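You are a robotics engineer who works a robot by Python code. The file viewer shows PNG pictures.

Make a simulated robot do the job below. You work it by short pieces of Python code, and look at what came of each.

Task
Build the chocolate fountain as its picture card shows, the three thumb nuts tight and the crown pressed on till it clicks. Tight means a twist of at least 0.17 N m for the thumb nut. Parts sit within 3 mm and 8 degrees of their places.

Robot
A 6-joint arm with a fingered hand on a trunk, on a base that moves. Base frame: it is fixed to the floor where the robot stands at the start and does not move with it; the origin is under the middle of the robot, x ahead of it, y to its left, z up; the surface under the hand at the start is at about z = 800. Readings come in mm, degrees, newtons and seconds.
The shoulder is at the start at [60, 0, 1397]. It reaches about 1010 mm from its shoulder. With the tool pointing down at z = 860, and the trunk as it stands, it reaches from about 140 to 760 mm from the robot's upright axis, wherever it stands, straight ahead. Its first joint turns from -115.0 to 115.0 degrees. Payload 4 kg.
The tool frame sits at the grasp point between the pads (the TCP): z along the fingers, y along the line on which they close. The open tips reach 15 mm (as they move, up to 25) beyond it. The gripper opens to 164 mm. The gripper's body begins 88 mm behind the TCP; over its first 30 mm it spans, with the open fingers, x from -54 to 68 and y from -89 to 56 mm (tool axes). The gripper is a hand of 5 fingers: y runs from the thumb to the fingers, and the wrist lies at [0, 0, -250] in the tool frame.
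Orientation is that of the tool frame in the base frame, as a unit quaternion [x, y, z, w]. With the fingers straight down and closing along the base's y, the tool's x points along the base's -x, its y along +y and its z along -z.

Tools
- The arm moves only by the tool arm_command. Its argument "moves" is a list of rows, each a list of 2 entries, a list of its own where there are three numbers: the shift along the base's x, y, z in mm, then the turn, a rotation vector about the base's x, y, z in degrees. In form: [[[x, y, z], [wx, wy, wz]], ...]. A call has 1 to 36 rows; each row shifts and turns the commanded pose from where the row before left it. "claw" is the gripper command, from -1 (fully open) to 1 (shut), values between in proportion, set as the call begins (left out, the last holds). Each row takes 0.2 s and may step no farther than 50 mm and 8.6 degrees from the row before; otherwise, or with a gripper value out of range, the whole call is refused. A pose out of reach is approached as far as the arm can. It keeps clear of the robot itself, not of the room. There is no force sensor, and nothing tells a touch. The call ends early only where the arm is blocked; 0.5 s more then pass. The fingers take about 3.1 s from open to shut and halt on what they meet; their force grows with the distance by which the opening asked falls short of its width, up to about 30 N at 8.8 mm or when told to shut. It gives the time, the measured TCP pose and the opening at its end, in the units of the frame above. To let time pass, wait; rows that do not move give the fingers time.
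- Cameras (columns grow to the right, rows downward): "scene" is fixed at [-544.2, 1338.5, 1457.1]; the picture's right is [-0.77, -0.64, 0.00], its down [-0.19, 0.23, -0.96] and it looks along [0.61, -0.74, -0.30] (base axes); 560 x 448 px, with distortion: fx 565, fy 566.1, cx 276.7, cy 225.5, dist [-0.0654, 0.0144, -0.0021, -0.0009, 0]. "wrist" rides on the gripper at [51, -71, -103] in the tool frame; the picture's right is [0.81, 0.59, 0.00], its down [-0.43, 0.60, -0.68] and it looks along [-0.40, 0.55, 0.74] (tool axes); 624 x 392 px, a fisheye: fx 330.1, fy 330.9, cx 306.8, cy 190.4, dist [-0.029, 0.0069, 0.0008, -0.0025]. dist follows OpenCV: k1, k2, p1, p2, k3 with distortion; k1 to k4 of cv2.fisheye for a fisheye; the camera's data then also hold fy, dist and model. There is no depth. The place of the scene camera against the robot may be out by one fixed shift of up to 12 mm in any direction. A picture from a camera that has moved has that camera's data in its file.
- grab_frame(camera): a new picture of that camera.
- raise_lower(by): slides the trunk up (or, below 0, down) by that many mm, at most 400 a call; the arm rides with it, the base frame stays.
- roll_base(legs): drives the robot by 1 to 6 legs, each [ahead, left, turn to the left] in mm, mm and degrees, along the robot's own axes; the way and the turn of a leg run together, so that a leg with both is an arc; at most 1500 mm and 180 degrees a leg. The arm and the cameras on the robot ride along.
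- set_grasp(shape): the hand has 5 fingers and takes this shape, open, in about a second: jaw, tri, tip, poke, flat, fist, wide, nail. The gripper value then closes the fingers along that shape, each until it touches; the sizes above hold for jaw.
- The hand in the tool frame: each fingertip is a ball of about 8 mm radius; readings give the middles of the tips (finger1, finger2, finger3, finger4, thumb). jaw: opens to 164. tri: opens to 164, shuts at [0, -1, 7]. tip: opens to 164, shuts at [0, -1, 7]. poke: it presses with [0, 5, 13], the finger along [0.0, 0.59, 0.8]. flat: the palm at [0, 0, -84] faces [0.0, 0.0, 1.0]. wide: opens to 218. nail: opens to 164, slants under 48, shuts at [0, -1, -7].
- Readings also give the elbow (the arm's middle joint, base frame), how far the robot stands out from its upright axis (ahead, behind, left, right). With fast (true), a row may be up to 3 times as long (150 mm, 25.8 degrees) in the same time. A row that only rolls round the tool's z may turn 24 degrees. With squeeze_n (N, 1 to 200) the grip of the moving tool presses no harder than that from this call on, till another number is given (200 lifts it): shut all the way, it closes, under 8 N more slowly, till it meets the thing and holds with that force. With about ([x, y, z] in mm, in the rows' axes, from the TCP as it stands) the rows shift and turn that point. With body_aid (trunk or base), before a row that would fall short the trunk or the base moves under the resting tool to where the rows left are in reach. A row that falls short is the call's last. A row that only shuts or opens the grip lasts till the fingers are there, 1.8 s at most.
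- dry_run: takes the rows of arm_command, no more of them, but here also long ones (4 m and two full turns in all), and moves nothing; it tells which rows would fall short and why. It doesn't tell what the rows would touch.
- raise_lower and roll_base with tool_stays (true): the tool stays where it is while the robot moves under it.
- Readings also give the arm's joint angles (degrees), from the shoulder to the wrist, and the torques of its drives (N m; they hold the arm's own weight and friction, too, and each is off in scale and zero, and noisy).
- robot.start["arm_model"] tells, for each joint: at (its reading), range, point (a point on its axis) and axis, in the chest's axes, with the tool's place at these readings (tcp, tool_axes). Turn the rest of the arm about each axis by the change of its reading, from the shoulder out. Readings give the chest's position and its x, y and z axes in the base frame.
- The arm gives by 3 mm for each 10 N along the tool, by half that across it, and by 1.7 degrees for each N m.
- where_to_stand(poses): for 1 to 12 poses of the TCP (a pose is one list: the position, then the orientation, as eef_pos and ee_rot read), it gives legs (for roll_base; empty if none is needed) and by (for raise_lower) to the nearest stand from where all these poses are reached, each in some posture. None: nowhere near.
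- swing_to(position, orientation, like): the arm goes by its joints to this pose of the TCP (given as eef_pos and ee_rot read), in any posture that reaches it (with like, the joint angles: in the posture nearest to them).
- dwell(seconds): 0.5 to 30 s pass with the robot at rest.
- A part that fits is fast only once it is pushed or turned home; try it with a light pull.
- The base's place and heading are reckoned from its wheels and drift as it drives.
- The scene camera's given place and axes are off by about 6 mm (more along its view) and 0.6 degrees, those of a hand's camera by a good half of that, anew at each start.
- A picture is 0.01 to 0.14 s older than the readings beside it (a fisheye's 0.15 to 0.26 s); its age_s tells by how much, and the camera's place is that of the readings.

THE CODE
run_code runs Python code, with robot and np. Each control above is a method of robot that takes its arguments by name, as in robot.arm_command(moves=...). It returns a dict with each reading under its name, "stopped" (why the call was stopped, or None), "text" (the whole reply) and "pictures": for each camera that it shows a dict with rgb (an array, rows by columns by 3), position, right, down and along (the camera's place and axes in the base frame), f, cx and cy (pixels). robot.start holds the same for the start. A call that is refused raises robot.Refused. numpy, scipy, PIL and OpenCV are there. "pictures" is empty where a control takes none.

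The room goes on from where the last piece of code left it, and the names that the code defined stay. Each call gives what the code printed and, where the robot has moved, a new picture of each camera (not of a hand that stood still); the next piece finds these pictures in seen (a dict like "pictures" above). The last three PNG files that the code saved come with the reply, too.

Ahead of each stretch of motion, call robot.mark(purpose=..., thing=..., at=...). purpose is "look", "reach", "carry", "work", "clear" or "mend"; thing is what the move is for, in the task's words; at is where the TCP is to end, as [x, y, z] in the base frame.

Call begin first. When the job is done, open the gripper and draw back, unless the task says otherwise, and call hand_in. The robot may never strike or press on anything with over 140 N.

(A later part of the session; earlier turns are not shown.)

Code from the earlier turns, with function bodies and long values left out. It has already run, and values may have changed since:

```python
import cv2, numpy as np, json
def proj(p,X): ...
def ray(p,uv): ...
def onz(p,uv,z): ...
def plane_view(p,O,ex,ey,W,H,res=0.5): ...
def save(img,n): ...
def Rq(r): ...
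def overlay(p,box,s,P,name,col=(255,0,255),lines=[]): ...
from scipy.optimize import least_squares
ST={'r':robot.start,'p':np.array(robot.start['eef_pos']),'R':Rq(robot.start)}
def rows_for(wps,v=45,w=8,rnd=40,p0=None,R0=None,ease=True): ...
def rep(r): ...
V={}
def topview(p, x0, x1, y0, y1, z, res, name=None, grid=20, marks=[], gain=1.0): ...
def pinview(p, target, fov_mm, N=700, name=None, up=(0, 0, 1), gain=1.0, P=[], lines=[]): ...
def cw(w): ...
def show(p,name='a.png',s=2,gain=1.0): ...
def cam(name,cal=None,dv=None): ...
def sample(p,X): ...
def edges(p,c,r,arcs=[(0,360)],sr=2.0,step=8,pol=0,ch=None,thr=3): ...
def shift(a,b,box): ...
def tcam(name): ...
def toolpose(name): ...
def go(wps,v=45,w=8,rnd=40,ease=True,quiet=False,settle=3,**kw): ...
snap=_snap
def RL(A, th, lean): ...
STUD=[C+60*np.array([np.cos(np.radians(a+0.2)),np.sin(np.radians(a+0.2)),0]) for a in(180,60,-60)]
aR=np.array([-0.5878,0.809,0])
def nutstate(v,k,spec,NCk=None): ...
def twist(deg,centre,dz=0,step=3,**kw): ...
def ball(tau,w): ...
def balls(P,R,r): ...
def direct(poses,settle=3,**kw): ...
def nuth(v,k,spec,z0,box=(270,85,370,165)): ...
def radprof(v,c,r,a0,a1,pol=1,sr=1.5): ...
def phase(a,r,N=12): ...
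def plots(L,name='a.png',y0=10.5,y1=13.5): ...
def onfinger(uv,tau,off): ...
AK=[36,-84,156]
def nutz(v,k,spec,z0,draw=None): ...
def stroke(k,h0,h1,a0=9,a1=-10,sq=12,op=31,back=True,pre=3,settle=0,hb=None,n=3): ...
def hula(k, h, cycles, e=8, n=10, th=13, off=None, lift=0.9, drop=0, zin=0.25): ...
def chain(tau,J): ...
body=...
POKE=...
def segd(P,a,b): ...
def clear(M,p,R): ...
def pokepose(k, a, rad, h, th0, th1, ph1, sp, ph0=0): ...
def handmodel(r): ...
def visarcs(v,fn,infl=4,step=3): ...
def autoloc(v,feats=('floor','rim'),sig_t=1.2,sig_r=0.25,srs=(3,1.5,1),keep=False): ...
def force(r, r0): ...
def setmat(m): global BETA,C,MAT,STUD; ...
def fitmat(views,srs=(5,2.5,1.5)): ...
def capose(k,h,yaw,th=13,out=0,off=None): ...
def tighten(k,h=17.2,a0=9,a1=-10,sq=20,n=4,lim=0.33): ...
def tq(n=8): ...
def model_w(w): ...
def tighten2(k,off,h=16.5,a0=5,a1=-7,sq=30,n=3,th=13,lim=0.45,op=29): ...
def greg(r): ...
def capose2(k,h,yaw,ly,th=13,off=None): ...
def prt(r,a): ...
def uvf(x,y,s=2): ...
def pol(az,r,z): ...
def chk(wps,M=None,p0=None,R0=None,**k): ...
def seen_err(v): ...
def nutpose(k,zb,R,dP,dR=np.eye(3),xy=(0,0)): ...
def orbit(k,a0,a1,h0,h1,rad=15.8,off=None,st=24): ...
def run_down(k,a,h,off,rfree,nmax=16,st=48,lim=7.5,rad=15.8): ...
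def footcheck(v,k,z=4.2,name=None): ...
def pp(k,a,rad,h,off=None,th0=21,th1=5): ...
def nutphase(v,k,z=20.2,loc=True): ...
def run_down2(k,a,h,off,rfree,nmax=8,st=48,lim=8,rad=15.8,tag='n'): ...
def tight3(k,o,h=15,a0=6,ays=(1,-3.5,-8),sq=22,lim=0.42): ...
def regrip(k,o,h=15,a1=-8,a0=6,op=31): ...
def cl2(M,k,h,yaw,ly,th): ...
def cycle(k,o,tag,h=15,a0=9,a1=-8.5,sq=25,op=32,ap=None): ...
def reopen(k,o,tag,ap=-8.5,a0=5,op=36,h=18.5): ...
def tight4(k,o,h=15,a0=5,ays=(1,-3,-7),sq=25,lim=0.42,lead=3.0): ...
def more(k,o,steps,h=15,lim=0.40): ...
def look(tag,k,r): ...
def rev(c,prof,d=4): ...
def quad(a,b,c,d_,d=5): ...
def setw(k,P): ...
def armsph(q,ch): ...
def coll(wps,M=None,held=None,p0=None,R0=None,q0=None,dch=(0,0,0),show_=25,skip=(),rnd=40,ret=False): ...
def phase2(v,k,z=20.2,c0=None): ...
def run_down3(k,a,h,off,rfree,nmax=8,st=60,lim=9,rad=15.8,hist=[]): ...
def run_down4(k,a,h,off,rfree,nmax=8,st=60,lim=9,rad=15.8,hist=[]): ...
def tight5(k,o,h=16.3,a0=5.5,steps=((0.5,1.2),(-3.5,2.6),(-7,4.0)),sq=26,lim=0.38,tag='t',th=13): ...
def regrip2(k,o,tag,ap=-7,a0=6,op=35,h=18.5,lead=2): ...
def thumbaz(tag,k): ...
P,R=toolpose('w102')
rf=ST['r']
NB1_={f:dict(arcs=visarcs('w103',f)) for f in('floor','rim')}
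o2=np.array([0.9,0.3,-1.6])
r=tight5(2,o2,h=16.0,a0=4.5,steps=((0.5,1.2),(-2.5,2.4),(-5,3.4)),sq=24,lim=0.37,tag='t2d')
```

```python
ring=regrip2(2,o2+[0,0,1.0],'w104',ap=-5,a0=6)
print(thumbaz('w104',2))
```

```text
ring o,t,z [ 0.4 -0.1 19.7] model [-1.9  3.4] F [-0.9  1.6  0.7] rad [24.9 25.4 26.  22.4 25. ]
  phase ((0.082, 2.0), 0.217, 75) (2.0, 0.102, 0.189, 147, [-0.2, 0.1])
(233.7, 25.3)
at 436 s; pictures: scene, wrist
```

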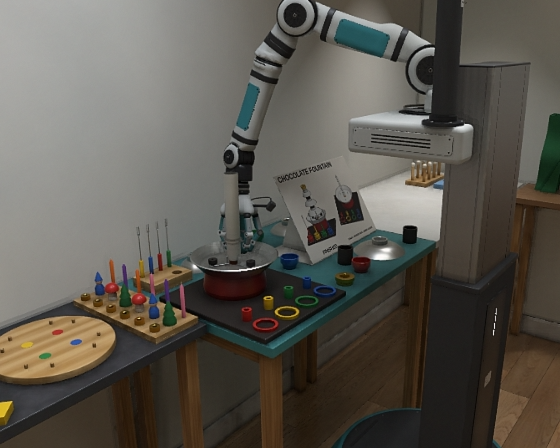

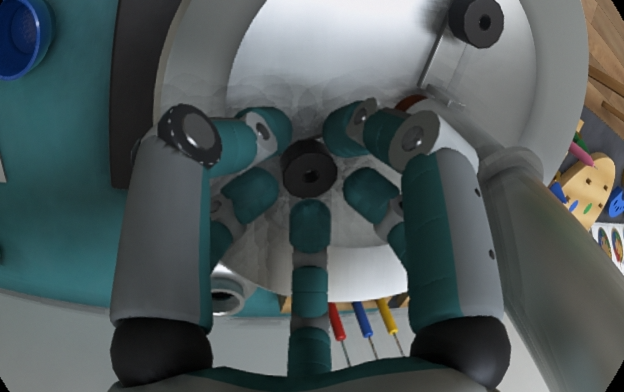

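```python
def tight6(k,o,h=16.0,a0=3,steps=((0,1.5,1.3),(-3,3,2.3),(-5.5,4.5,3.0)),sq=30,lim=0.38,tag='t',th=13,flim=15.5,grip_=True):
    if grip_:
        r=direct([capose(k,h+1,a0,th,off=o),capose(k,h,a0,th,off=o)],settle=3,claw=1,squeeze_n=sq,quiet=True); prt(r,a0); look(tag+'g',k,r); print('    thumb',thumbaz(tag+'g',k))
    for i,(yaw,lead,push) in enumerate(steps):
        f=np.radians(AK[k]+yaw+126); d=lead*np.array([np.cos(f),np.sin(f),0])+push*np.array([np.sin(f),-np.cos(f),0])
        r=direct([capose(k,h,yaw,th,off=o+d)],settle=0,quiet=True); prt(r,yaw); ring=look(tag+str(i),k,r); print('    thumb',thumbaz(tag+str(i),k))
        if r['joint torques'][6]>lim or np.hypot(*force(r,rf)[:2])>flim or ring[2]>17.5: break
    return r
o2=np.array([0.6,0.5,-1.3])
r=tight6(2,o2,tag='t2e')
```

```text
3 [-1.03, -24.22, 0.52, -4.92, 0.05, 0.27, 0.05] err [-1.  -0.8 -1.1] tip az [-2.  3.  2. -4. -1.] [6.  5.7 4.3 4.1 5.9]
    ring o,t,z [ 0.4 -0.3 15. ] model [7.7 4.8] F [-0.  -0.8 -1.1] rad [18.1 18.4 16.5 16.  16.5]
    thumb (232.0, 16.9)
0 [-1.88, -24.91, -0.21, -5.8, 0.45, 0.61, 0.02] err [-0.4 -2.5 -0.9] tip az [-4. -2. -4. -4. -1.] [5.5 5.5 5.  4.1 5.9]
    ring o,t,z [ 0.3 -0.3 15.2] model [5.4 5.1] F [ 0.7 -3.9 -2.9] rad [17.8 17.6 15.5 16.  16.5]
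    thumb (228.7, 16.9)
-3 [-5.45, -25.47, -0.53, -6.66, 1.51, 1.07, 0.03] err [-0.2 -5.  -0.9] tip az [-6. -2. -4. -4. -1.] [6.2 5.5 5.  4.1 5.9]
    ring o,t,z [ 0.3 -1.2 14.5] model [6.5 4.4] F [  1.8 -13.9  -0.5] rad [17.4 17.6 15.5 16.  16.5]
    thumb (225.2, 17.8)
-5.5 [-7.7, -26.51, -0.16, -6.71, 1.45, 1.64, 0.23] err [ 0.  -6.4 -0.8] tip az [-6. -2. -4. -4. -1.] [6.2 5.5 5.  4.1 5.9]
    ring o,t,z [-0.3 -0.1 14.6] model [6.7 4.4] F [  3.4 -15.6  -2.4] rad [17.4 17.6 15.5 16.  16.5]
    thumb (222.1, 16.5)
at 439 s; pictures: scene, wrist
```

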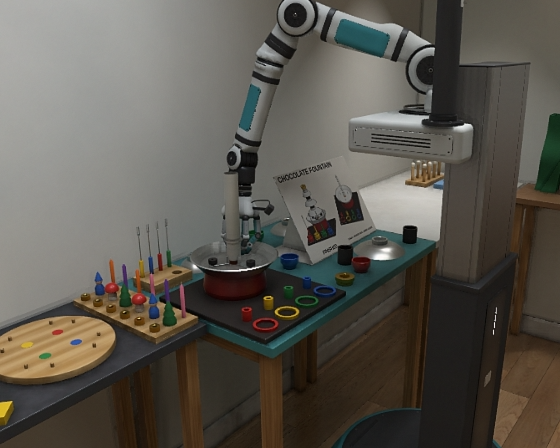

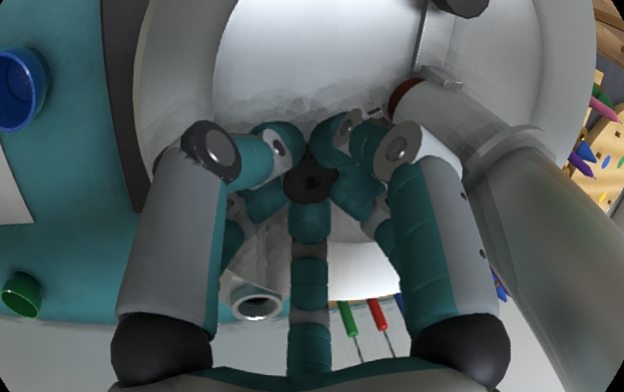

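```python
def nutview(v,k,z=20.5,res=0.085,half=17,gain=2.0):
    c=STUD[k]; im=topview(cam(v),c[0]-half,c[0]+half,c[1]-half,c[1]+half,c[2]+z,res,grid=0); im=np.clip((im.astype(float)-15)*3.0,0,255).astype(np.uint8); cv2.putText(im,v,(5,15),0,0.5,(255,255,0),1); return im[:399,:399]
save(np.vstack([np.hstack([nutview(v,2) for v in('w103','t2dg','t2d2')]),np.hstack([nutview(v,2) for v in('w104','t2eg','t2e2')])]),'a.png')
```

```text
at 439 s; pictures: a.png
```

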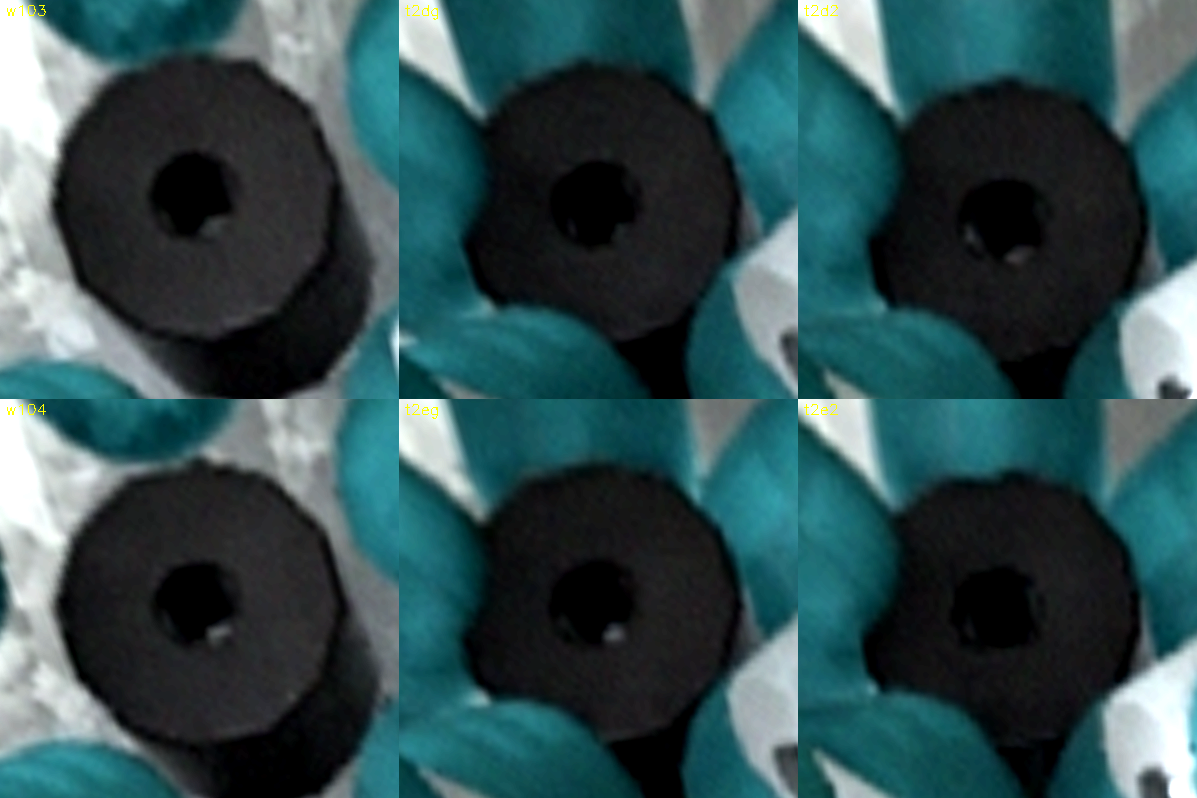

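```python
def hold(n=4):
    T=[]
    for i in range(n):
        r=direct([(ST['p'].copy(),ST['R'].copy())],settle=0,quiet=True); T.append(r['joint torques'])
    T=np.array(T); print('j7',T[:,6],'mean',np.round(T.mean(0),2)); prt(r,r['t']); return T
T=hold(4)
fr=[(k,v['r']['joint torques'][6]) for k,v in V.items() if k in('w92','w93','w98','w99','w100','w101','w102','w103','w104')]; print(fr,np.mean([x[1] for x in fr]))
```

```text
j7 [0.26 0.2  0.25 0.25] mean [ -7.6  -26.1   -0.44  -6.67   1.56   1.83   0.24]
440.7 [-7.43, -26.05, -0.34, -6.64, 1.62, 1.79, 0.25] err [ 0.  -6.1 -0.7] tip az [-6.  1.  5.  1. -1.] [6.2 5.3 4.6 7.  5.9]
[('w92', 0.04), ('w93', 0.05), ('w98', 0.08), ('w99', 0.11), ('w100', 0.12), ('w101', 0.09), ('w102', 0.04), ('w103', -0.03), ('w104', 0.06)] 0.06222222222222223
at 441 s; pictures: scene, wrist
```

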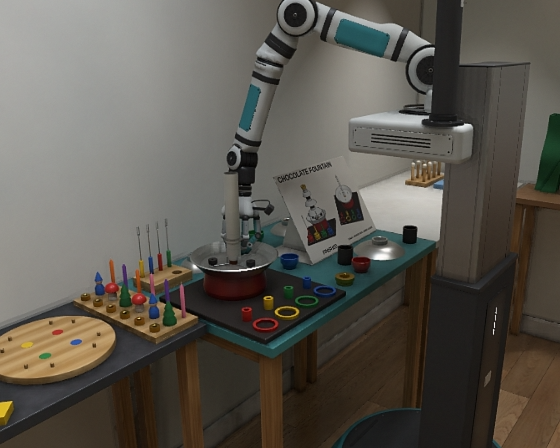

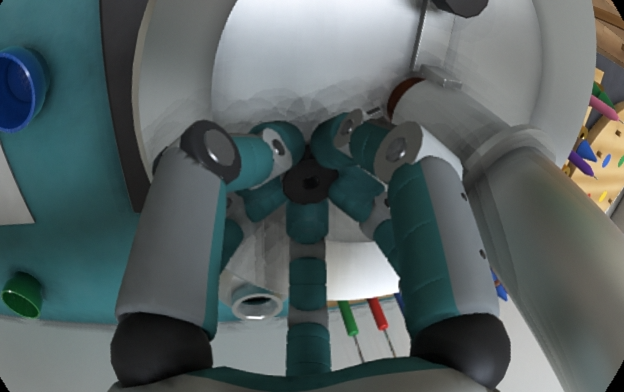

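```python
r=tight6(2,o2,steps=((-7.5,5.6,1.6),),tag='t2f',grip_=False); T=hold(2)
save(np.hstack([nutview(v,2) for v in('t2e2','t2f0')]),'a.png')
```

```text
-7.5 [-9.17, -25.32, -0.68, -5.86, 1.52, 2.58, 0.22] err [ 1.5 -6.1 -0.6] tip az [-3.  2.  5.  1. -1.] [5.8 6.2 4.6 7.  5.9]
    ring o,t,z [-0.6 -1.7 14.9] model [4.2 1.9] F [  6.3 -17.8  -2.2] rad [17.8 17.  15.6 16.3 16.5]
    thumb (217.9, 18.1)
j7 [0.09 0.1 ] mean [ -8.7  -25.26  -0.55  -5.23   1.47   2.66   0.1 ]
441.7 [-8.86, -25.6, -1.11, -5.15, 1.5, 2.63, 0.1] err [ 1.6 -4.9 -0.2] tip az [-9.  4.  3. -8. -1.] [6.6 4.6 4.2 6.1 5.9]
at 442 s; pictures: scene, wrist, a.png
```

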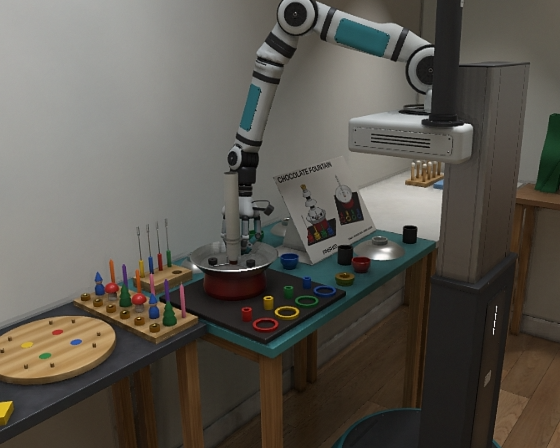

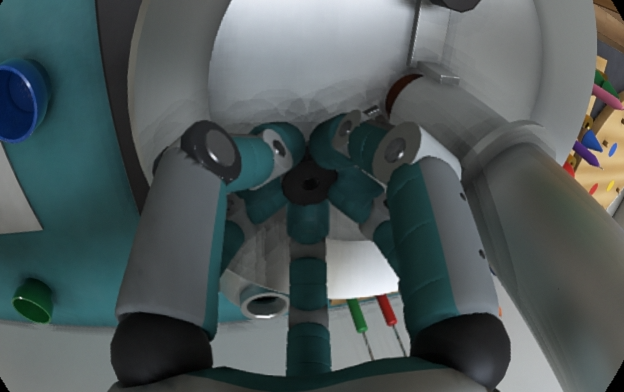

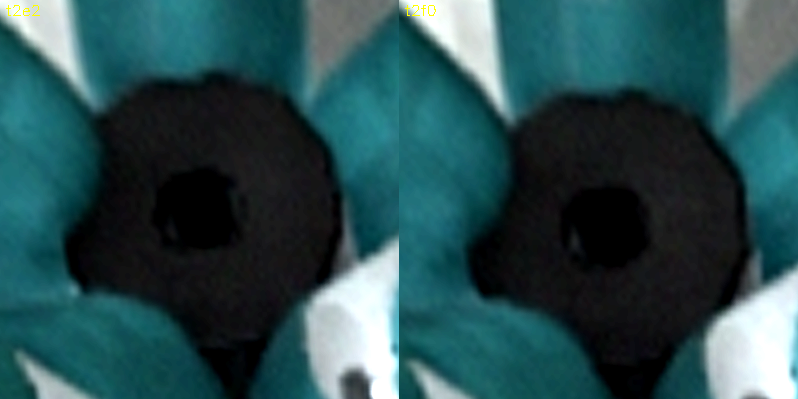

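```python
robot.mark(purpose='clear',thing='thumb nut',at=np.round(pol(-61,98,962)).tolist())
f=np.radians(AK[2]-7+126); d=np.array([np.cos(f),np.sin(f),0])
r=direct([capose(2,16,-7.5,off=o2+3*d),capose(2,17,-7.5,off=o2+1.5*d),capose(2,21,-6,off=o2),capose(2,27,-2,off=o2)],settle=2,claw=cw(35),quiet=True)
ring=look('w105',2,r); print('  phase',nutphase('w105',2,20.5,loc=False),phase2('w105',2,20.5,c0=(0,0)))
ps3=pol(-61,98,962); Rs3=RL(AK[2]-3,14,-61); print(clear(model_w(164),ps3,Rs3),clear(model_w(220),ps3,Rs3))
r=go([capose(2,48,-2,out=8,off=o2),(ps3,Rs3)],v=22,rnd=12,settle=0)
r=robot.set_grasp(shape='tri'); ST['r']=r; rep(r); print(r['fingertips'])
snap('w106'); snap('s106','scene'); print('fountain',shift('s66','s106',(195,268,270,298)),'mat',shift('s66','s106',(235,295,340,335))); show(V['w106'],'a.png',2,1.6)
```

```text
ring o,t,z [-0.9  0.3 27.5] model [3.5 7.8] F [-0.1 -1.2  1.3] rad [25.5 26.  24.8 24.7 25.2]
  phase ((0.109, 23.0), 0.211, 85) (23.0, 0.116, 0.179, 150, [-0.6, 0.2])
(np.float64(26.148006807318666), np.float64(35.427927023045314)) (np.float64(31.91805095296383), np.float64(51.408341994607895))
t 444.8 pos [504.5, 228.5, 961.0] err [-0.6 -1.5 -1. ] [ 0.   0.1 -0. ] grip 35.1 stop None
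  J [-20.3, 55.6, 0.0, 102.1, 31.0, 27.8, -52.9] T [0.07, -22.49, -0.52, -5.54, -0.04, 0.33, 0.12]
t 445.7 pos [504.6, 228.6, 960.9] err [-0.5 -1.4 -1.1] [-0.1 -0.  -0. ] grip 158.7 stop None
  J [-20.3, 55.6, 0.0, 102.1, 30.9, 27.8, -52.8] T [-0.06, -23.16, -0.28, -4.76, 0.02, 0.34, 0.06]
[[107.8, -35.0, -7.2], [51.4, 71.4, 6.8], [-52.6, 71.5, 8.2], [-106.1, -35.3, -5.2], [0.2, -89.1, 6.7]]
fountain [-0.07  0.13  0.99] mat [-0.19  0.05  0.99]
at 446 s; pictures: scene, wrist, a.png
```

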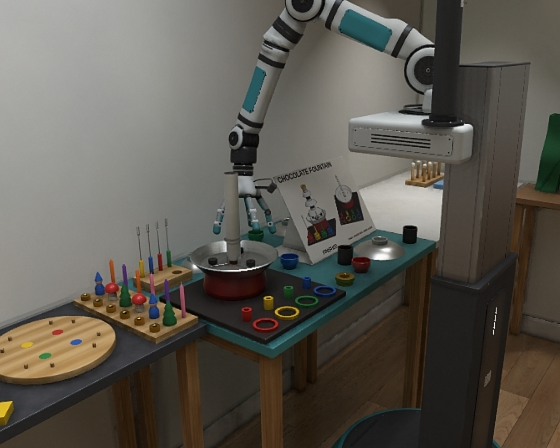

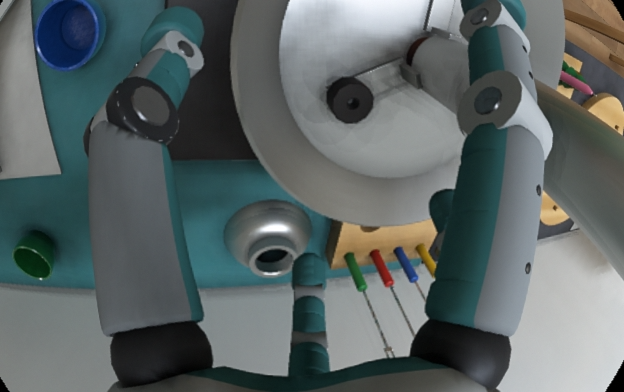

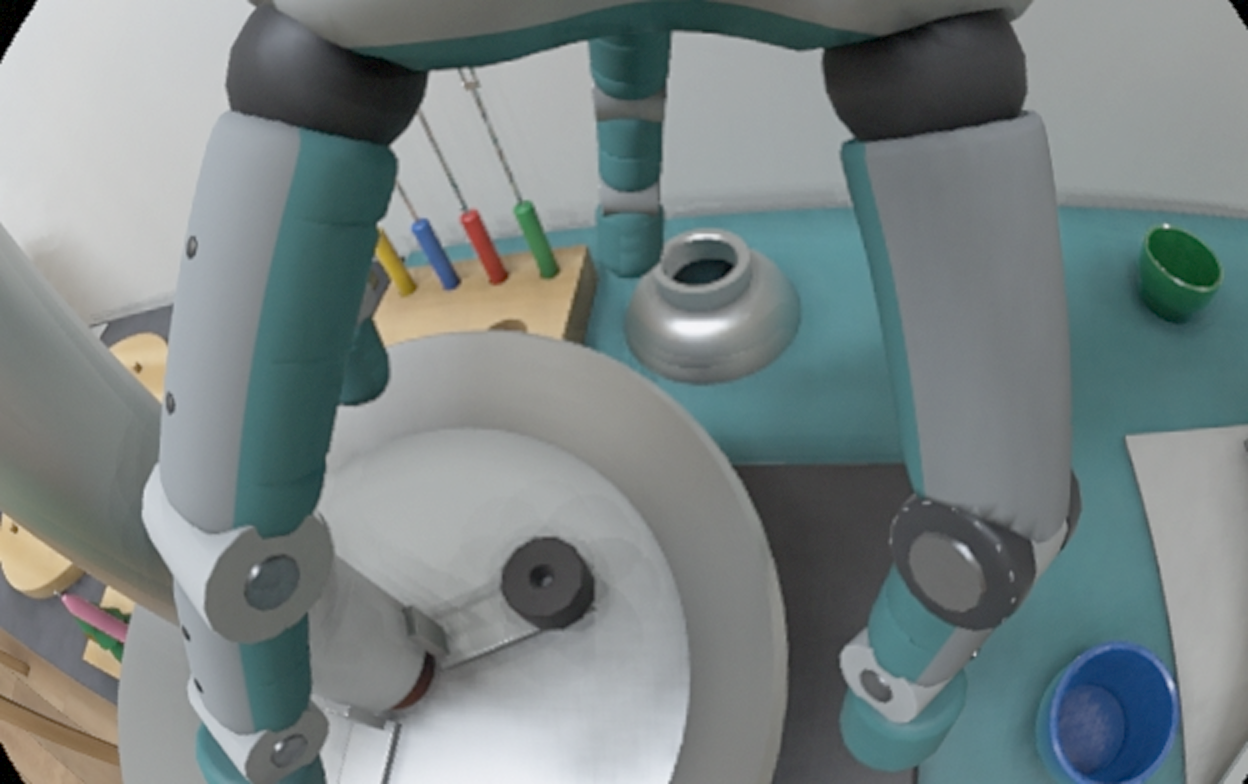

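```python
def handmodel(r):
    if r['shape']=='poke': return POKE
    M=[]
    for T in np.array(r['fingertips']):
        rt=np.hypot(T[0],T[1]); tau=np.degrees(np.arctan2(T[1],T[0]))
        if rt>103: M+=chain(tau,[(rt,T[2],9),(102,-28,9),(83,-55,10),(45,-88,11)])
        else: M+=chain(tau,[(rt,T[2],9),(rt+17*max(0.2,min(1,(100-rt)/60)),-11,9),(min(44+0.53*rt,45+0.36*rt+8),-42,10),(45,-88,11)])
    return np.array(M+body)
def model_tri(w):
    rt=w/2+8
    return handmodel({'shape':'tri','fingertips':[[r_*np.cos(np.radians(a)),r_*np.sin(np.radians(a)),z] for a,r_,z in((-18,113,-6),(54,rt,6.5),(126,rt,6.5),(198,113,-6),(270,rt,6.5))]})
for k in (2,0,1):
  for w in(20,34): print(k,w,[(y,np.round(cl2(model_tri(w),k,15.5,y,y,13),0).tolist()) for y in(20,14,8,4,0,-6,-12,-18,-24)])
p=cam('w106'); P,R=toolpose('w106'); M=handmodel(ST['r']); im=overlay(p,(0,0,624,392),2,[P+R@(m[:3]+1.6*aR) for m in M[:90]],'a.png')
```

```text
2 20 [(20, [-7.0, 5.0]), (14, [-3.0, 5.0]), (8, [1.0, 5.0]), (4, [4.0, 5.0]), (0, [7.0, 5.0]), (-6, [8.0, 5.0]), (-12, [5.0, 5.0]), (-18, [-2.0, 5.0]), (-24, [-8.0, 5.0])]
2 34 [(20, [-8.0, 5.0]), (14, [-4.0, 5.0]), (8, [0.0, 5.0]), (4, [3.0, 5.0]), (0, [6.0, 5.0]), (-6, [8.0, 5.0]), (-12, [5.0, 5.0]), (-18, [-2.0, 5.0]), (-24, [-8.0, 5.0])]
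0 20 [(20, [-3.0, 5.0]), (14, [3.0, 5.0]), (8, [8.0, 5.0]), (4, [9.0, 5.0]), (0, [7.0, 5.0]), (-6, [2.0, 5.0]), (-12, [-2.0, 5.0]), (-18, [-6.0, 5.0]), (-24, [-9.0, 5.0])]
0 34 [(20, [-3.0, 5.0]), (14, [3.0, 5.0]), (8, [8.0, 5.0]), (4, [9.0, 5.0]), (0, [6.0, 5.0]), (-6, [1.0, 5.0]), (-12, [-3.0, 5.0]), (-18, [-7.0, 5.0]), (-24, [-9.0, 5.0])]
1 20 [(20, [-7.0, -3.0]), (14, [-3.0, 2.0]), (8, [1.0, 2.0]), (4, [4.0, 2.0]), (0, [7.0, 2.0]), (-6, [8.0, 2.0]), (-12, [5.0, 2.0]), (-18, [-2.0, 2.0]), (-24, [-8.0, 2.0])]
1 34 [(20, [-8.0, -3.0]), (14, [-4.0, -1.0]), (8, [0.0, -1.0]), (4, [3.0, -2.0]), (0, [6.0, -2.0]), (-6, [8.0, -2.0]), (-12, [5.0, -1.0]), (-18, [-2.0, -1.0]), (-24, [-8.0, -0.0])]
at 446 s; pictures: a.png
```

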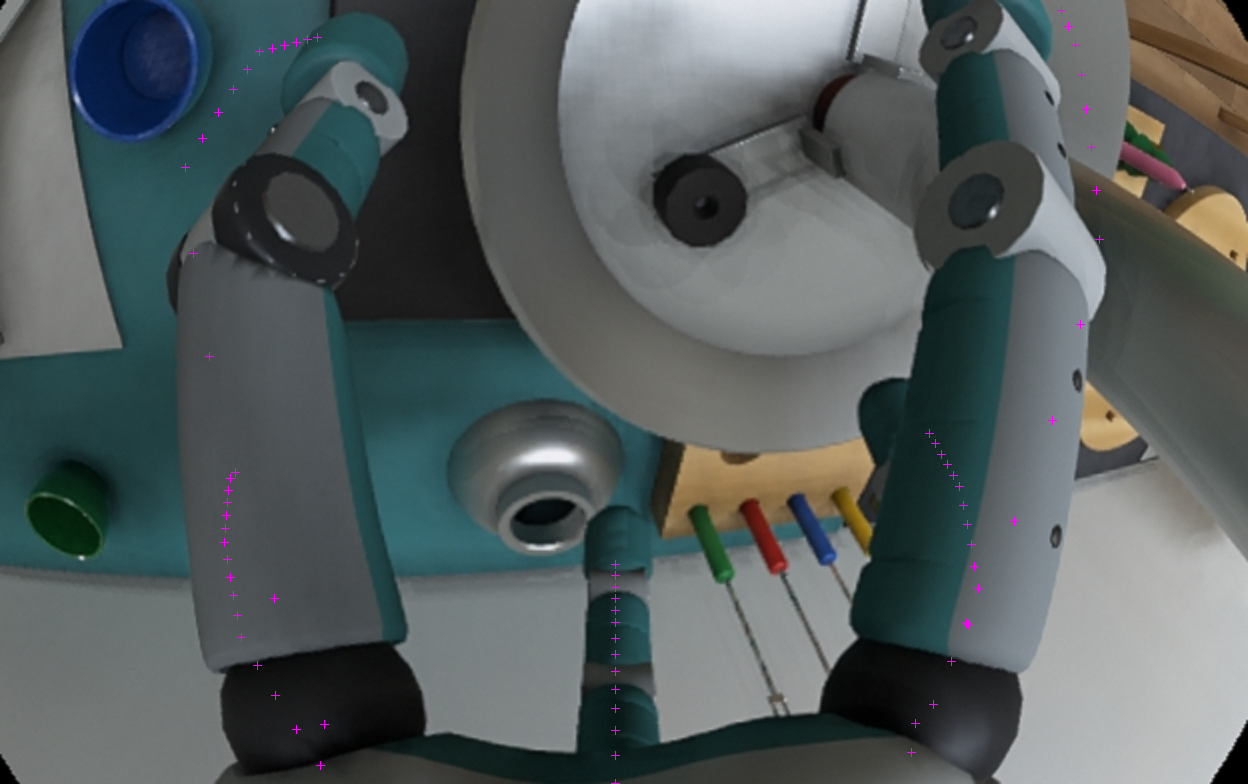

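```python
t=tcam('w106')
def onfinger(uv,tau,off):
    e=np.array([np.cos(np.radians(tau)),np.sin(np.radians(tau)),0]); n=np.array([-e[1],e[0],0]); d=ray(t,[uv])[0]; s_=(off-(t['position']-1.6*aR)@n)/(d@n); X=t['position']-1.6*aR+s_*d; return np.round([X@e,X[2]],1)
print('f1 knuckle',onfinger((975/2,202/2),-18,-9),'distal',onfinger((957/2,32/2),-18,-8),'thumb knuckle',onfinger((302/2,220/2),270,10),'distal',onfinger((372/2,97/2),270,8))
def handmodel(r):
    if r['shape']=='poke': return POKE
    M=[]
    for T in np.array(r['fingertips']):
        rt=np.hypot(T[0],T[1]); tau=np.degrees(np.arctan2(T[1],T[0]))
        if rt>103: M+=chain(tau,[(rt,T[2],9),(97,-24,9),(74,-48,10),(45,-88,11)])
        else: M+=chain(tau,[(rt,T[2],9),(np.interp(rt,[20,55,90],[37,65,84]),-12,9),(np.interp(rt,[20,55,90],[55,67,73]),-43,10),(45,-88,11)])
    return np.array(M+body)
for w in(20,34): print(w,[(y,np.round(cl2(model_tri(w),2,15.5,y,y,13),0).tolist()) for y in(8,4,0,-6,-9,-12,-15,-18)])
```

```text
f1 knuckle [ 74.8 -47.8] distal [ 91.  -17.3] thumb knuckle [ 70.  -46.5] distal [ 73.6 -10.3]
20 [(8, [1.0, 5.0]), (4, [4.0, 5.0]), (0, [7.0, 5.0]), (-6, [8.0, 5.0]), (-9, [6.0, 5.0]), (-12, [3.0, 5.0]), (-15, [0.0, 5.0]), (-18, [-3.0, 5.0])]
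34 [(8, [1.0, 5.0]), (4, [4.0, 5.0]), (0, [7.0, 5.0]), (-6, [8.0, 5.0]), (-9, [6.0, 5.0]), (-12, [3.0, 5.0]), (-15, [0.0, 5.0]), (-18, [-3.0, 5.0])]
at 446 s; pictures: none, as the robot has not moved
```

```python
robot.mark(purpose='reach',thing='thumb nut',at=np.round(capose(2,16,3)[0]).tolist())
o2=np.array([0.6,0.5,-0.5])
wi=[capose(2,52,0,out=14,off=o2),capose(2,36,2,out=2,off=o2),capose(2,27,3,off=o2)]
cur=(ST['p'].copy(),ST['R'].copy()); rows,poses=rows_for(wi,v=7,w=3,rnd=10); print(len(rows))
coll(wi,M=model_tri(34),rnd=10); coll(wi[:1],M=model_tri(110),rnd=10)
r=direct([cur]*4+poses,claw=cw(34),settle=2); rf=r; print(r['fingertips']); ring=look('w107',2,r)
```

```text
9
end [-25.  61.  99.  32.  25. -55.] min [-25.  56.  99.  31.  25. -55.] max [-21.  61. 102.  32.  27. -52.] step 1.3 err 0.0
  tube/hand 5 @[487, 262, 924]; bowl/hand 16 @[487, 262, 924]
end [-23.  57. 102.  31.  26. -52.] min [-23.  56. 102.  31.  26. -52.] max [-21.  57. 102.  31.  27. -52.] step 1.0 err 0.0
  tube/hand 11 @[494, 250, 949]; bowl/hand 14 @[494, 250, 949]
t 451.1 pos [486.1, 261.1, 924.1] err [-0.8 -1.2 -0.3] [-0.  -0.2 -0.1] grip 33.1 stop None
  J [-25.0, 60.7, 0.0, 99.5, 32.1, 24.7, -55.0] T [-0.37, -23.54, -0.15, -4.44, -0.02, 0.25, 0.08]
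[[111.0, -35.9, -8.9], [14.2, 20.2, 6.7], [-13.4, 19.7, 6.6], [-113.5, -37.3, -11.0], [0.1, -25.8, 6.9]]
    ring o,t,z [ 1.1  0.2 26.3] model [ 5.5 15.3] F [0. 0. 0.] rad [116.7  24.7  23.8 119.5  25.8]
at 451 s; pictures: scene, wrist
```

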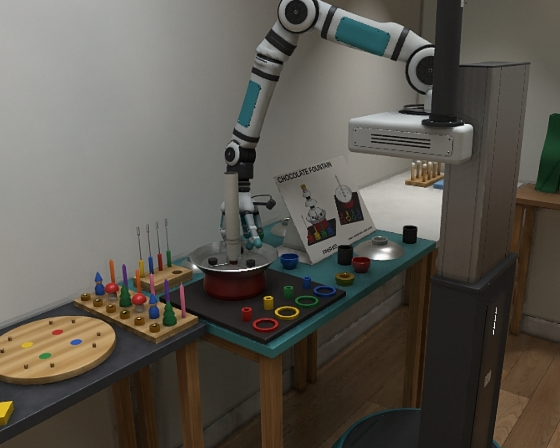

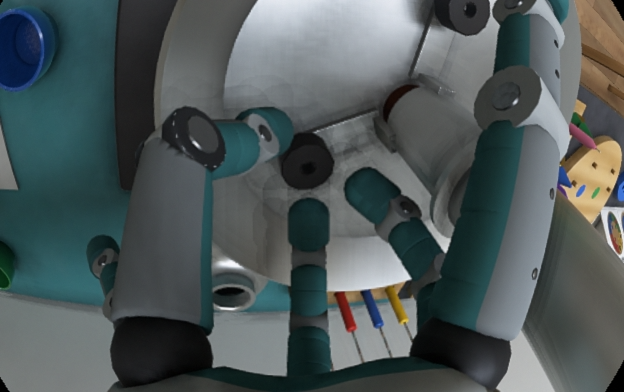

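```python
o2=o2+np.array([-0.7,0.9,0.5])
robot.mark(purpose='work',thing='thumb nut',at=np.round(capose(2,15,-11)[0]).tolist())
r=direct([capose(2,20,3,off=o2),capose(2,15.5,3,off=o2)],settle=0,quiet=True)
r=tight6(2,o2,h=14.5,a0=3,steps=((-2,1.2,0.8),(-6.5,2.4,1.4),(-11,3.4,1.8)),sq=30,lim=0.42,tag='t2g',flim=15)
save(np.hstack([nutview(v,2) for v in('t2gg','t2g1','t2g2') if v in V]),'a.png')
```

```text
3 [1.63, -23.4, -0.73, -5.74, -0.1, -0.22, -0.04] err [-1.1 -0.9  0.5] tip az [-0. -2. -0. -0. -3.] [1.  6.  6.6 1.4 6. ]
    ring o,t,z [-1.3 -1.2 14.3] model [1.4 4. ] F [-2.   1.7 -0.3] rad [105.4  16.6  17.7 100.9  16.1]
    thumb (227.0, 16.8)
-2 [-1.09, -24.24, -0.1, -5.58, 0.32, 0.24, 0.04] err [-0.7 -2.3  0.4] tip az [-0. -4. -3.  0. -3.] [3.2 5.5 7.2 3.9 6. ]
    ring o,t,z [-2.1 -4.8 14.7] model [0.6 3.9] F [-0.5 -3.  -0.2] rad [99.9 17.2 17.3 97.8 16.1]
    thumb (218.1, 20.3)
-6.5 [-2.56, -23.53, 0.34, -6.35, 0.77, 0.69, 0.24] err [-1.3 -3.7 -0. ] tip az [-0. -8. -3.  0. -3.] [3.2 6.  7.2 4.9 6. ]
    ring o,t,z [-2.3 -1.4 14.2] model [2.2 3.5] F [ 0.4 -7.7  1.2] rad [99.9 16.3 17.3 93.4 16.1]
    thumb (214.9, 17.1)
-11 [-4.24, -25.29, -0.47, -7.1, 1.06, 0.61, 0.3] err [-1.7 -2.3 -1.2] tip az [-0. -3. -3. -0. -3.] [3.2 4.3 7.2 5.3 6. ]
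    ring o,t,z [-3.2 -2.1 14. ] model [2.  3.3] F [ -0.7 -11.4   1.7] rad [99.9 14.9 17.3 94.9 16.1]
    thumb (207.9, 18.0)
at 456 s; pictures: scene, wrist, a.png
```

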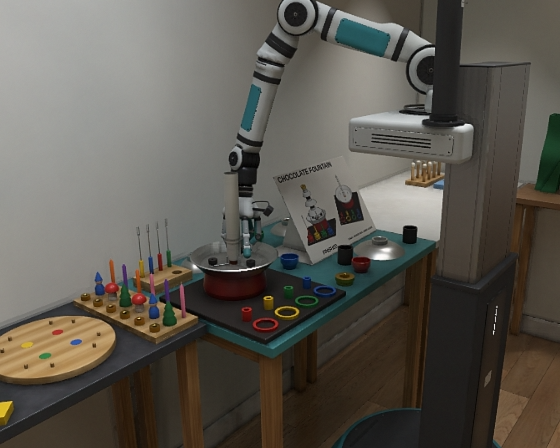

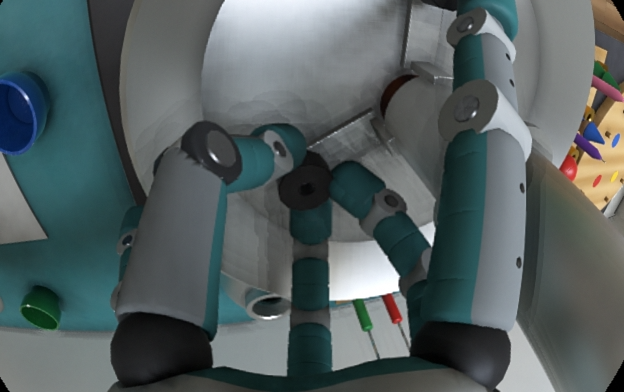

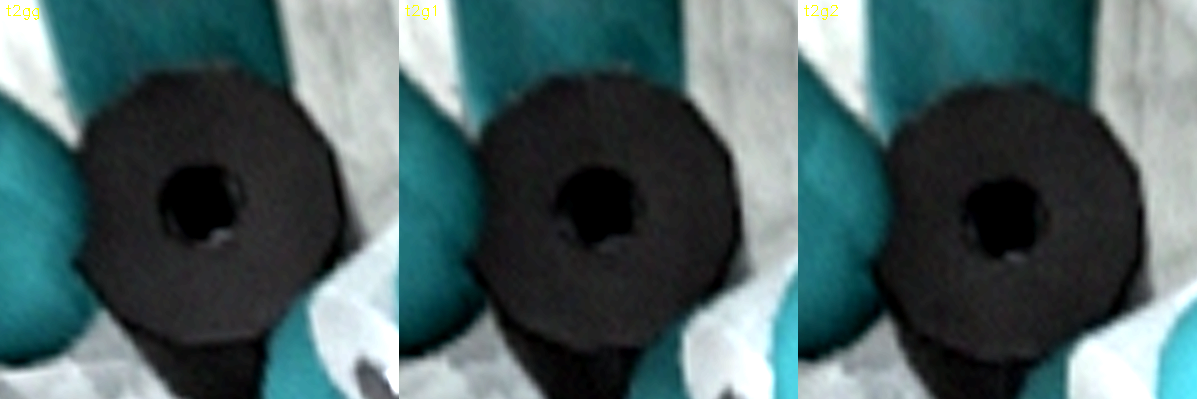

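```python
T=hold(3); ring=look('t2h',2,ST['r']); print(thumbaz('t2h',2)); show(V['t2h'],'a.png',2,1.6)
snap('s107','scene'); im,_=pinview(cam('s107'),[470,290,950],260,N=780,name='b.png',gain=1.3)
```

```text
j7 [0.16 0.19 0.2 ] mean [ -4.13 -24.45  -0.17  -6.74   0.95   0.52   0.18]
456.4 [-4.04, -24.01, -0.62, -6.46, 1.05, 0.44, 0.2] err [-1.8 -2.  -1.1] tip az [-0. -4.  1.  0. -2.] [3.2 4.3 7.  5.2 6.2]
    ring o,t,z [-3.6 -0.5 14.2] model [0.3 3.3] F [ -1.  -11.4   4.9] rad [99.9 16.  18.4 93.1 17. ]
(206.2, 17.3)
at 456 s; pictures: scene, wrist, a.png, b.png
```

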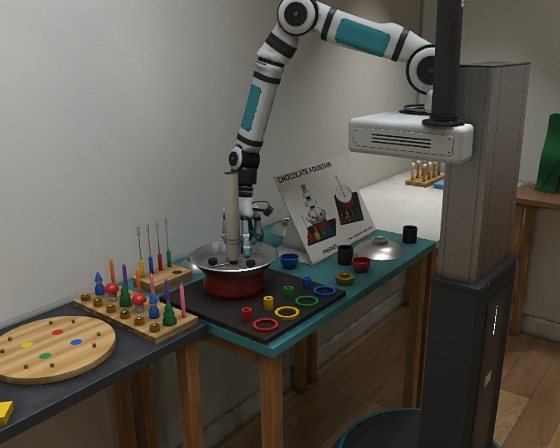

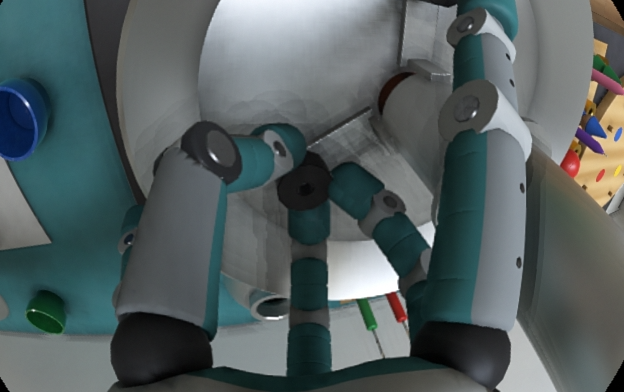

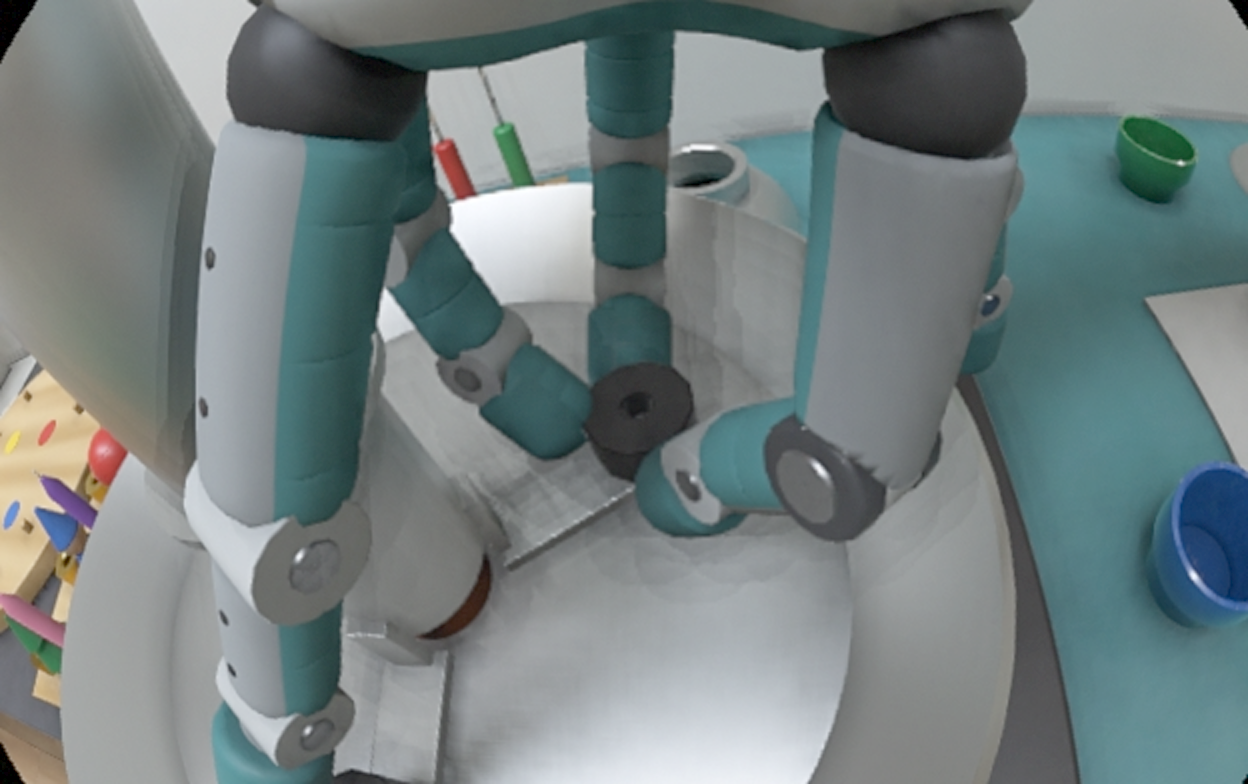

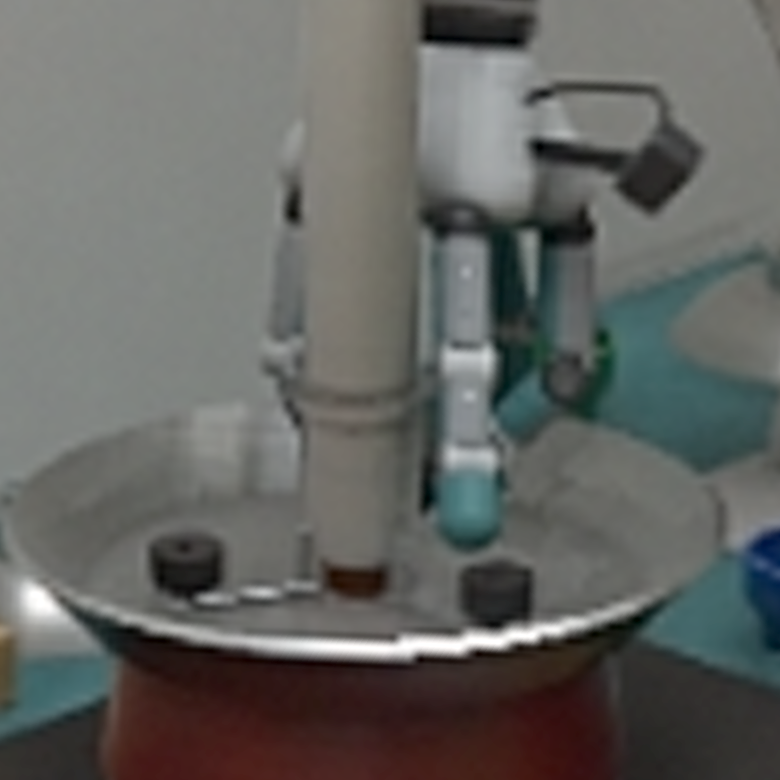

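```python
def phase3(v,k,z=20.5,c0=(0,0)):
    # outline of the top face against anything lighter, teal included
    p=cam(v); c=STUD[k]+[c0[0],c0[1],z]
    for sr in(2.5,1.2,0.8):
        pts=[]
        for a in np.arange(0,360,2.):
            uv=edges(p,c,11.9,arcs=[(a,a+1)],sr=sr,step=3,pol=1,ch=(0,1,0),thr=2.0)
            if len(uv): pts.append(onz(p,uv,c[2])[0,:2]-c[:2])
        Q=np.array(pts); a=np.degrees(np.arctan2(Q[:,1],Q[:,0])); rr=np.hypot(*Q.T); best=[]
        A=np.c_[np.ones(len(a)),np.cos(np.radians(a)),np.sin(np.radians(a))]; L=np.diag([3,0.05,0.05])
        for ph in np.arange(0,30,0.5):
            m=np.cos(np.pi/12)/np.cos(np.radians((a-ph)%30-15))*12.05; w=np.ones(len(a))
            for it in range(5):
                x=np.linalg.solve(A.T@(A*w[:,None])+L,A.T@(w*(rr-m))); e=np.abs(rr-m-A@x); w=1/(1+(e/0.15)**2)
            best.append((round(float(np.mean(np.minimum(e,0.3))),3),float(ph),x[1],x[2]))
        b=min(best); c=c+[b[2],b[3],0]
    return b[1],b[0],max(best)[0],len(Q),np.round(c[:2]-STUD[k][:2],1).tolist()
for v in('w98','t2ag','t2a0','t2a1','t2a2','w100','t2b0g','t2b00','t2b01','w101','t2b1g','t2b10','t2b11','t2c0','w103','t2dg','t2d0','t2d1','t2d2','w104','t2eg','t2e0','t2e1','t2e2','t2f0','w105','w107','t2gg','t2g0','t2g1','t2g2','t2h'): print(v,phase3(v,2),V[v]['r']['joint torques'][6])
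save(np.hstack([nutview(v,2) for v in('w107','t2g0','t2h')]),'a.png')
```

```text
w98 (21.0, 0.118, 0.185, 137, [-0.2, 0.0]) 0.08
t2ag (21.0, 0.127, 0.2, 123, [-0.3, 0.1]) 0.16
t2a0 (18.5, 0.124, 0.196, 122, [-1.1, -0.1]) 0.15
t2a1 (19.0, 0.118, 0.193, 129, [-1.2, -0.2]) 0.2
t2a2 (17.5, 0.132, 0.208, 134, [-2.7, -0.9]) 0.19
w100 (21.0, 0.114, 0.19, 136, [0.2, 0.4]) 0.12
t2b0g (22.0, 0.146, 0.219, 119, [0.4, 0.3]) 0.03
t2b00 (20.5, 0.145, 0.217, 117, [-1.3, -0.7]) 0.17
t2b01 (15.0, 0.149, 0.218, 113, [-1.1, -0.1]) 0.14
w101 (19.5, 0.101, 0.196, 128, [-0.6, -0.1]) 0.09
t2b1g (21.5, 0.125, 0.205, 116, [0.0, 0.2]) 0.2
t2b10 (19.5, 0.137, 0.22, 123, [-1.0, -0.3]) 0.26
t2b11 (18.0, 0.153, 0.216, 123, [-1.7, -0.5]) 0.19
t2c0 (13.5, 0.154, 0.213, 130, [-1.3, -0.0]) 0.3
w103 (5.5, 0.116, 0.189, 132, [0.1, 0.3]) -0.03
t2dg (8.0, 0.148, 0.184, 129, [-0.4, 0.0]) 0.0
t2d0 (4.0, 0.134, 0.195, 128, [-1.4, -0.7]) 0.19
t2d1 (2.5, 0.144, 0.192, 123, [-1.9, -0.8]) 0.14
t2d2 (27.5, 0.127, 0.196, 122, [-1.9, -0.7]) 0.22
w104 (1.0, 0.108, 0.204, 137, [-0.5, -0.0]) 0.06
t2eg (29.0, 0.127, 0.184, 128, [-0.6, 0.0]) 0.05
t2e0 (27.0, 0.126, 0.196, 130, [-0.6, 0.1]) 0.02
t2e1 (24.5, 0.139, 0.214, 128, [-1.9, -0.7]) 0.03
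t2e2 (23.5, 0.131, 0.192, 127, [-1.1, -0.1]) 0.23
t2f0 (19.5, 0.143, 0.211, 126, [-2.6, -0.7]) 0.22
w105 (21.0, 0.113, 0.177, 144, [-0.8, 0.2]) -0.04
w107 (23.0, 0.106, 0.183, 128, [0.3, -0.1]) 0.08
t2gg (21.0, 0.162, 0.214, 133, [-0.7, -0.4]) -0.04
t2g0 (19.5, 0.121, 0.194, 119, [-3.7, -1.4]) 0.04
t2g1 (21.0, 0.124, 0.202, 129, [-1.1, -0.1]) 0.24
t2g2 (19.0, 0.138, 0.213, 127, [-2.0, -0.6]) 0.3
t2h (17.5, 0.126, 0.196, 124, [-0.5, 0.1]) 0.2
at 456 s; pictures: a.png
```

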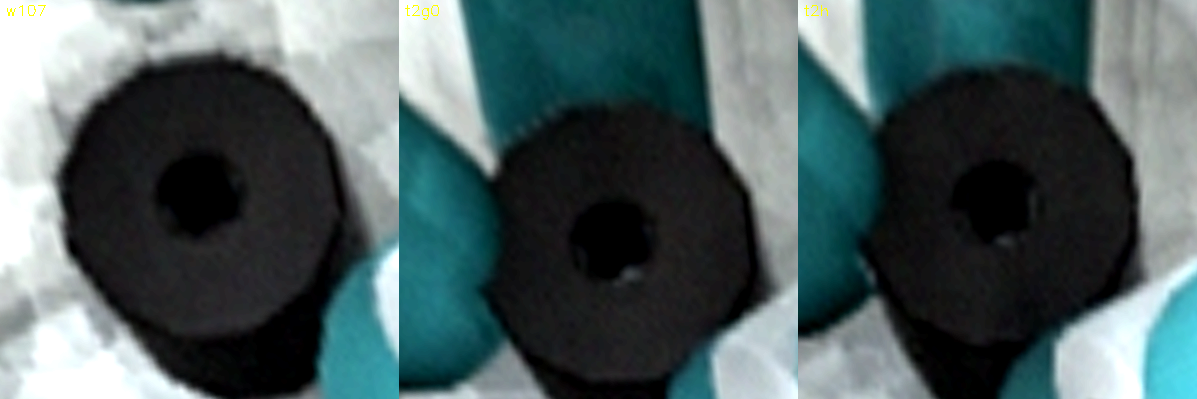

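```python
def nutcen(v,k,z=20.3):
    p=cam(v); c=STUD[k]+[0,0,z]; d=p['position']-c; az=np.degrees(np.arctan2(d[1],d[0])); u=proj(p,c)[0]
    if not(8<u[0]<616 and 3<u[1]<385): return None
    for sr in(2.5,1.2):
        pts=[]
        for a in np.arange(az+85,az+275,3.):
            e=np.array([np.cos(np.radians(a)),np.sin(np.radians(a)),0]); o_=sample(p,np.array([c+14*e,c+9.5*e]))[0]
            if o_[1,1]-o_[1,0]>6 or o_[1].mean()>95 or o_[0].mean()<o_[1].mean()+25 or o_[0,1]-o_[0,0]>10: continue
            uv=edges(p,c,11.9,arcs=[(a,a+1)],sr=sr,step=3,pol=1,thr=2.0)
            if len(uv): pts.append(onz(p,uv,c[2])[0,:2])
        if len(pts)<25: return None
        Q=np.array(pts); s_=least_squares(lambda x: np.linalg.norm(Q-x,axis=1)-11.85,c[:2],loss='cauchy',f_scale=0.25); c=np.r_[s_.x,c[2]]
    return c[:2]-STUD[k][:2],d[:2]/d[2],len(Q)
VS={0:['w57','w59','w61','w64','w71','w79','w88','w84','w94','w98','w103','w104','w107','w105','w100'],1:['w74','w75','w76','w81','w82','w83','w84','w88','w85'],2:['w98','w100','w101','w103','w104','w105','w106','w107','m2_0','m2_1']}
autoloc('w106')
for k,vs in VS.items():
    A=[];b=[]
    for v in vs:
        o_=nutcen(v,k)
        if o_ is None: continue
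        print(k,v,np.round(o_[0],2),np.round(o_[1],2),o_[2]); A+=[[1,0,-o_[1][0]],[0,1,-o_[1][1]]]; b+=list(o_[0])
    A=np.array(A); x=np.linalg.lstsq(A,b,rcond=None)[0]; sd=np.std(A@x-b); print('nut',k,'xy',np.round(x[:2],2),'top',round(20.3+x[2],2),'+-',round(sd*np.sqrt(np.linalg.inv(A.T@A)[2,2]),2))
```

```text
w106 dv [ 0.05 -0.08 -0.04  0.38 -0.32  0.35] {'floor': (41, 41, 0.17), 'rim': (45, 45, 0.19)} tcp [504.6 229.1 961.1] cmd [485.2 267.3 912.4]
0 w57 [-0.19 -0.74] [-0.96 -0.73] 64
0 w59 [-0.23 -0.94] [-0.93 -0.71] 63
0 w61 [-0.25 -0.88] [-0.99 -0.64] 64
0 w64 [-0.49 -0.96] [-1.04 -0.71] 59
0 w71 [-0.13 -0.74] [0.14 0.82] 64
0 w84 [ 0.36 -0.38] [0.12 0.8 ] 41
0 w94 [ 0.26 -0.37] [ 0.15 -0.86] 46
0 w98 [ 0.29 -0.23] [ 0.14 -0.83] 47
0 w103 [0.34 0.38] [ 0.13 -0.85] 51
0 w104 [ 0.12 -0.32] [ 0.15 -0.9 ] 54
0 w107 [ 0.91 -0.14] [ 0.13 -0.81] 39
0 w100 [ 0.26 -0.21] [ 0.16 -0.87] 51
nut 0 xy [ 0.14 -0.38] top 20.15 +- 0.13
1 w75 [ 0.12 -0.24] [-0.52  0.  ] 50
1 w76 [-0.09  0.  ] [-0.63  0.29] 55
1 w81 [-0.26 -0.28] [-0.7   0.31] 55
1 w82 [-0.34 -0.27] [-0.7   0.31] 58
1 w83 [-0.31 -0.27] [-0.71  0.31] 49
1 w84 [-0.25 -0.26] [-0.64  0.37] 64
1 w88 [-0.29 -0.08] [-0.62  0.35] 64
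1 w85 [-0.56 -0.3 ] [-0.71  0.28] 51
nut 1 xy [ 0.21 -0.41] top 19.6 +- 0.39
2 w98 [0.3  0.31] [-0.61 -0.39] 63
2 w100 [0.81 0.77] [-0.64 -0.41] 50
2 w101 [-0.07  0.22] [-0.64 -0.43] 56
2 w103 [1.   0.71] [-0.65 -0.39] 47
2 w104 [0.06 0.37] [-0.65 -0.43] 51
2 w105 [-0.21  0.46] [-0.66 -0.3 ] 64
2 w106 [0.3 0.2] [-0.38 -0.46] 64
2 w107 [0.8  0.11] [-0.62 -0.37] 64
2 m2_0 [-0.59  0.12] [0.35 0.42] 30
2 m2_1 [-0.63  0.  ] [0.21 0.34] 30
nut 2 xy [-0.16  0.14] top 21.07 +- 0.22
at 456 s; pictures: none, as the robot has not moved
```

```python
def holeview(v,k,z=20.3):
    p=cam(v); o_=nutcen(v,k); c=STUD[k]+[0,0,z]+(np.r_[o_[0],0] if o_ else 0); d=p['position']-c; e=np.r_[d[:2],0]/np.hypot(*d[:2]); n=np.array([-e[1],e[0],0])
    im=plane_view(p,c-7*e-7*n,n,e,14.001,14.001,0.05).astype(float); lo,hi=np.percentile(im,1),np.percentile(im,99.7); im=np.clip((im-lo)/(hi-lo)*255,0,255).astype(np.uint8)[:280,:280].copy()
    cv2.putText(im,'%s f=%.2f'%(v,np.hypot(*d[:2])/d[2]),(5,15),0,0.5,(255,255,0),1); cv2.line(im,(0,140),(15,140),(255,0,255),1); return im
save(np.vstack([np.hstack([holeview(v,1) for v in('w75','w76','w84','w88')]),np.hstack([holeview(v,2) for v in('m2_0','w106','w105','w107')]),np.hstack([holeview(v,0) for v in('w71','w103','w104')]+[holeview('w104',2)])]),'a.png')
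```

```text
at 456 s; pictures: a.png
```

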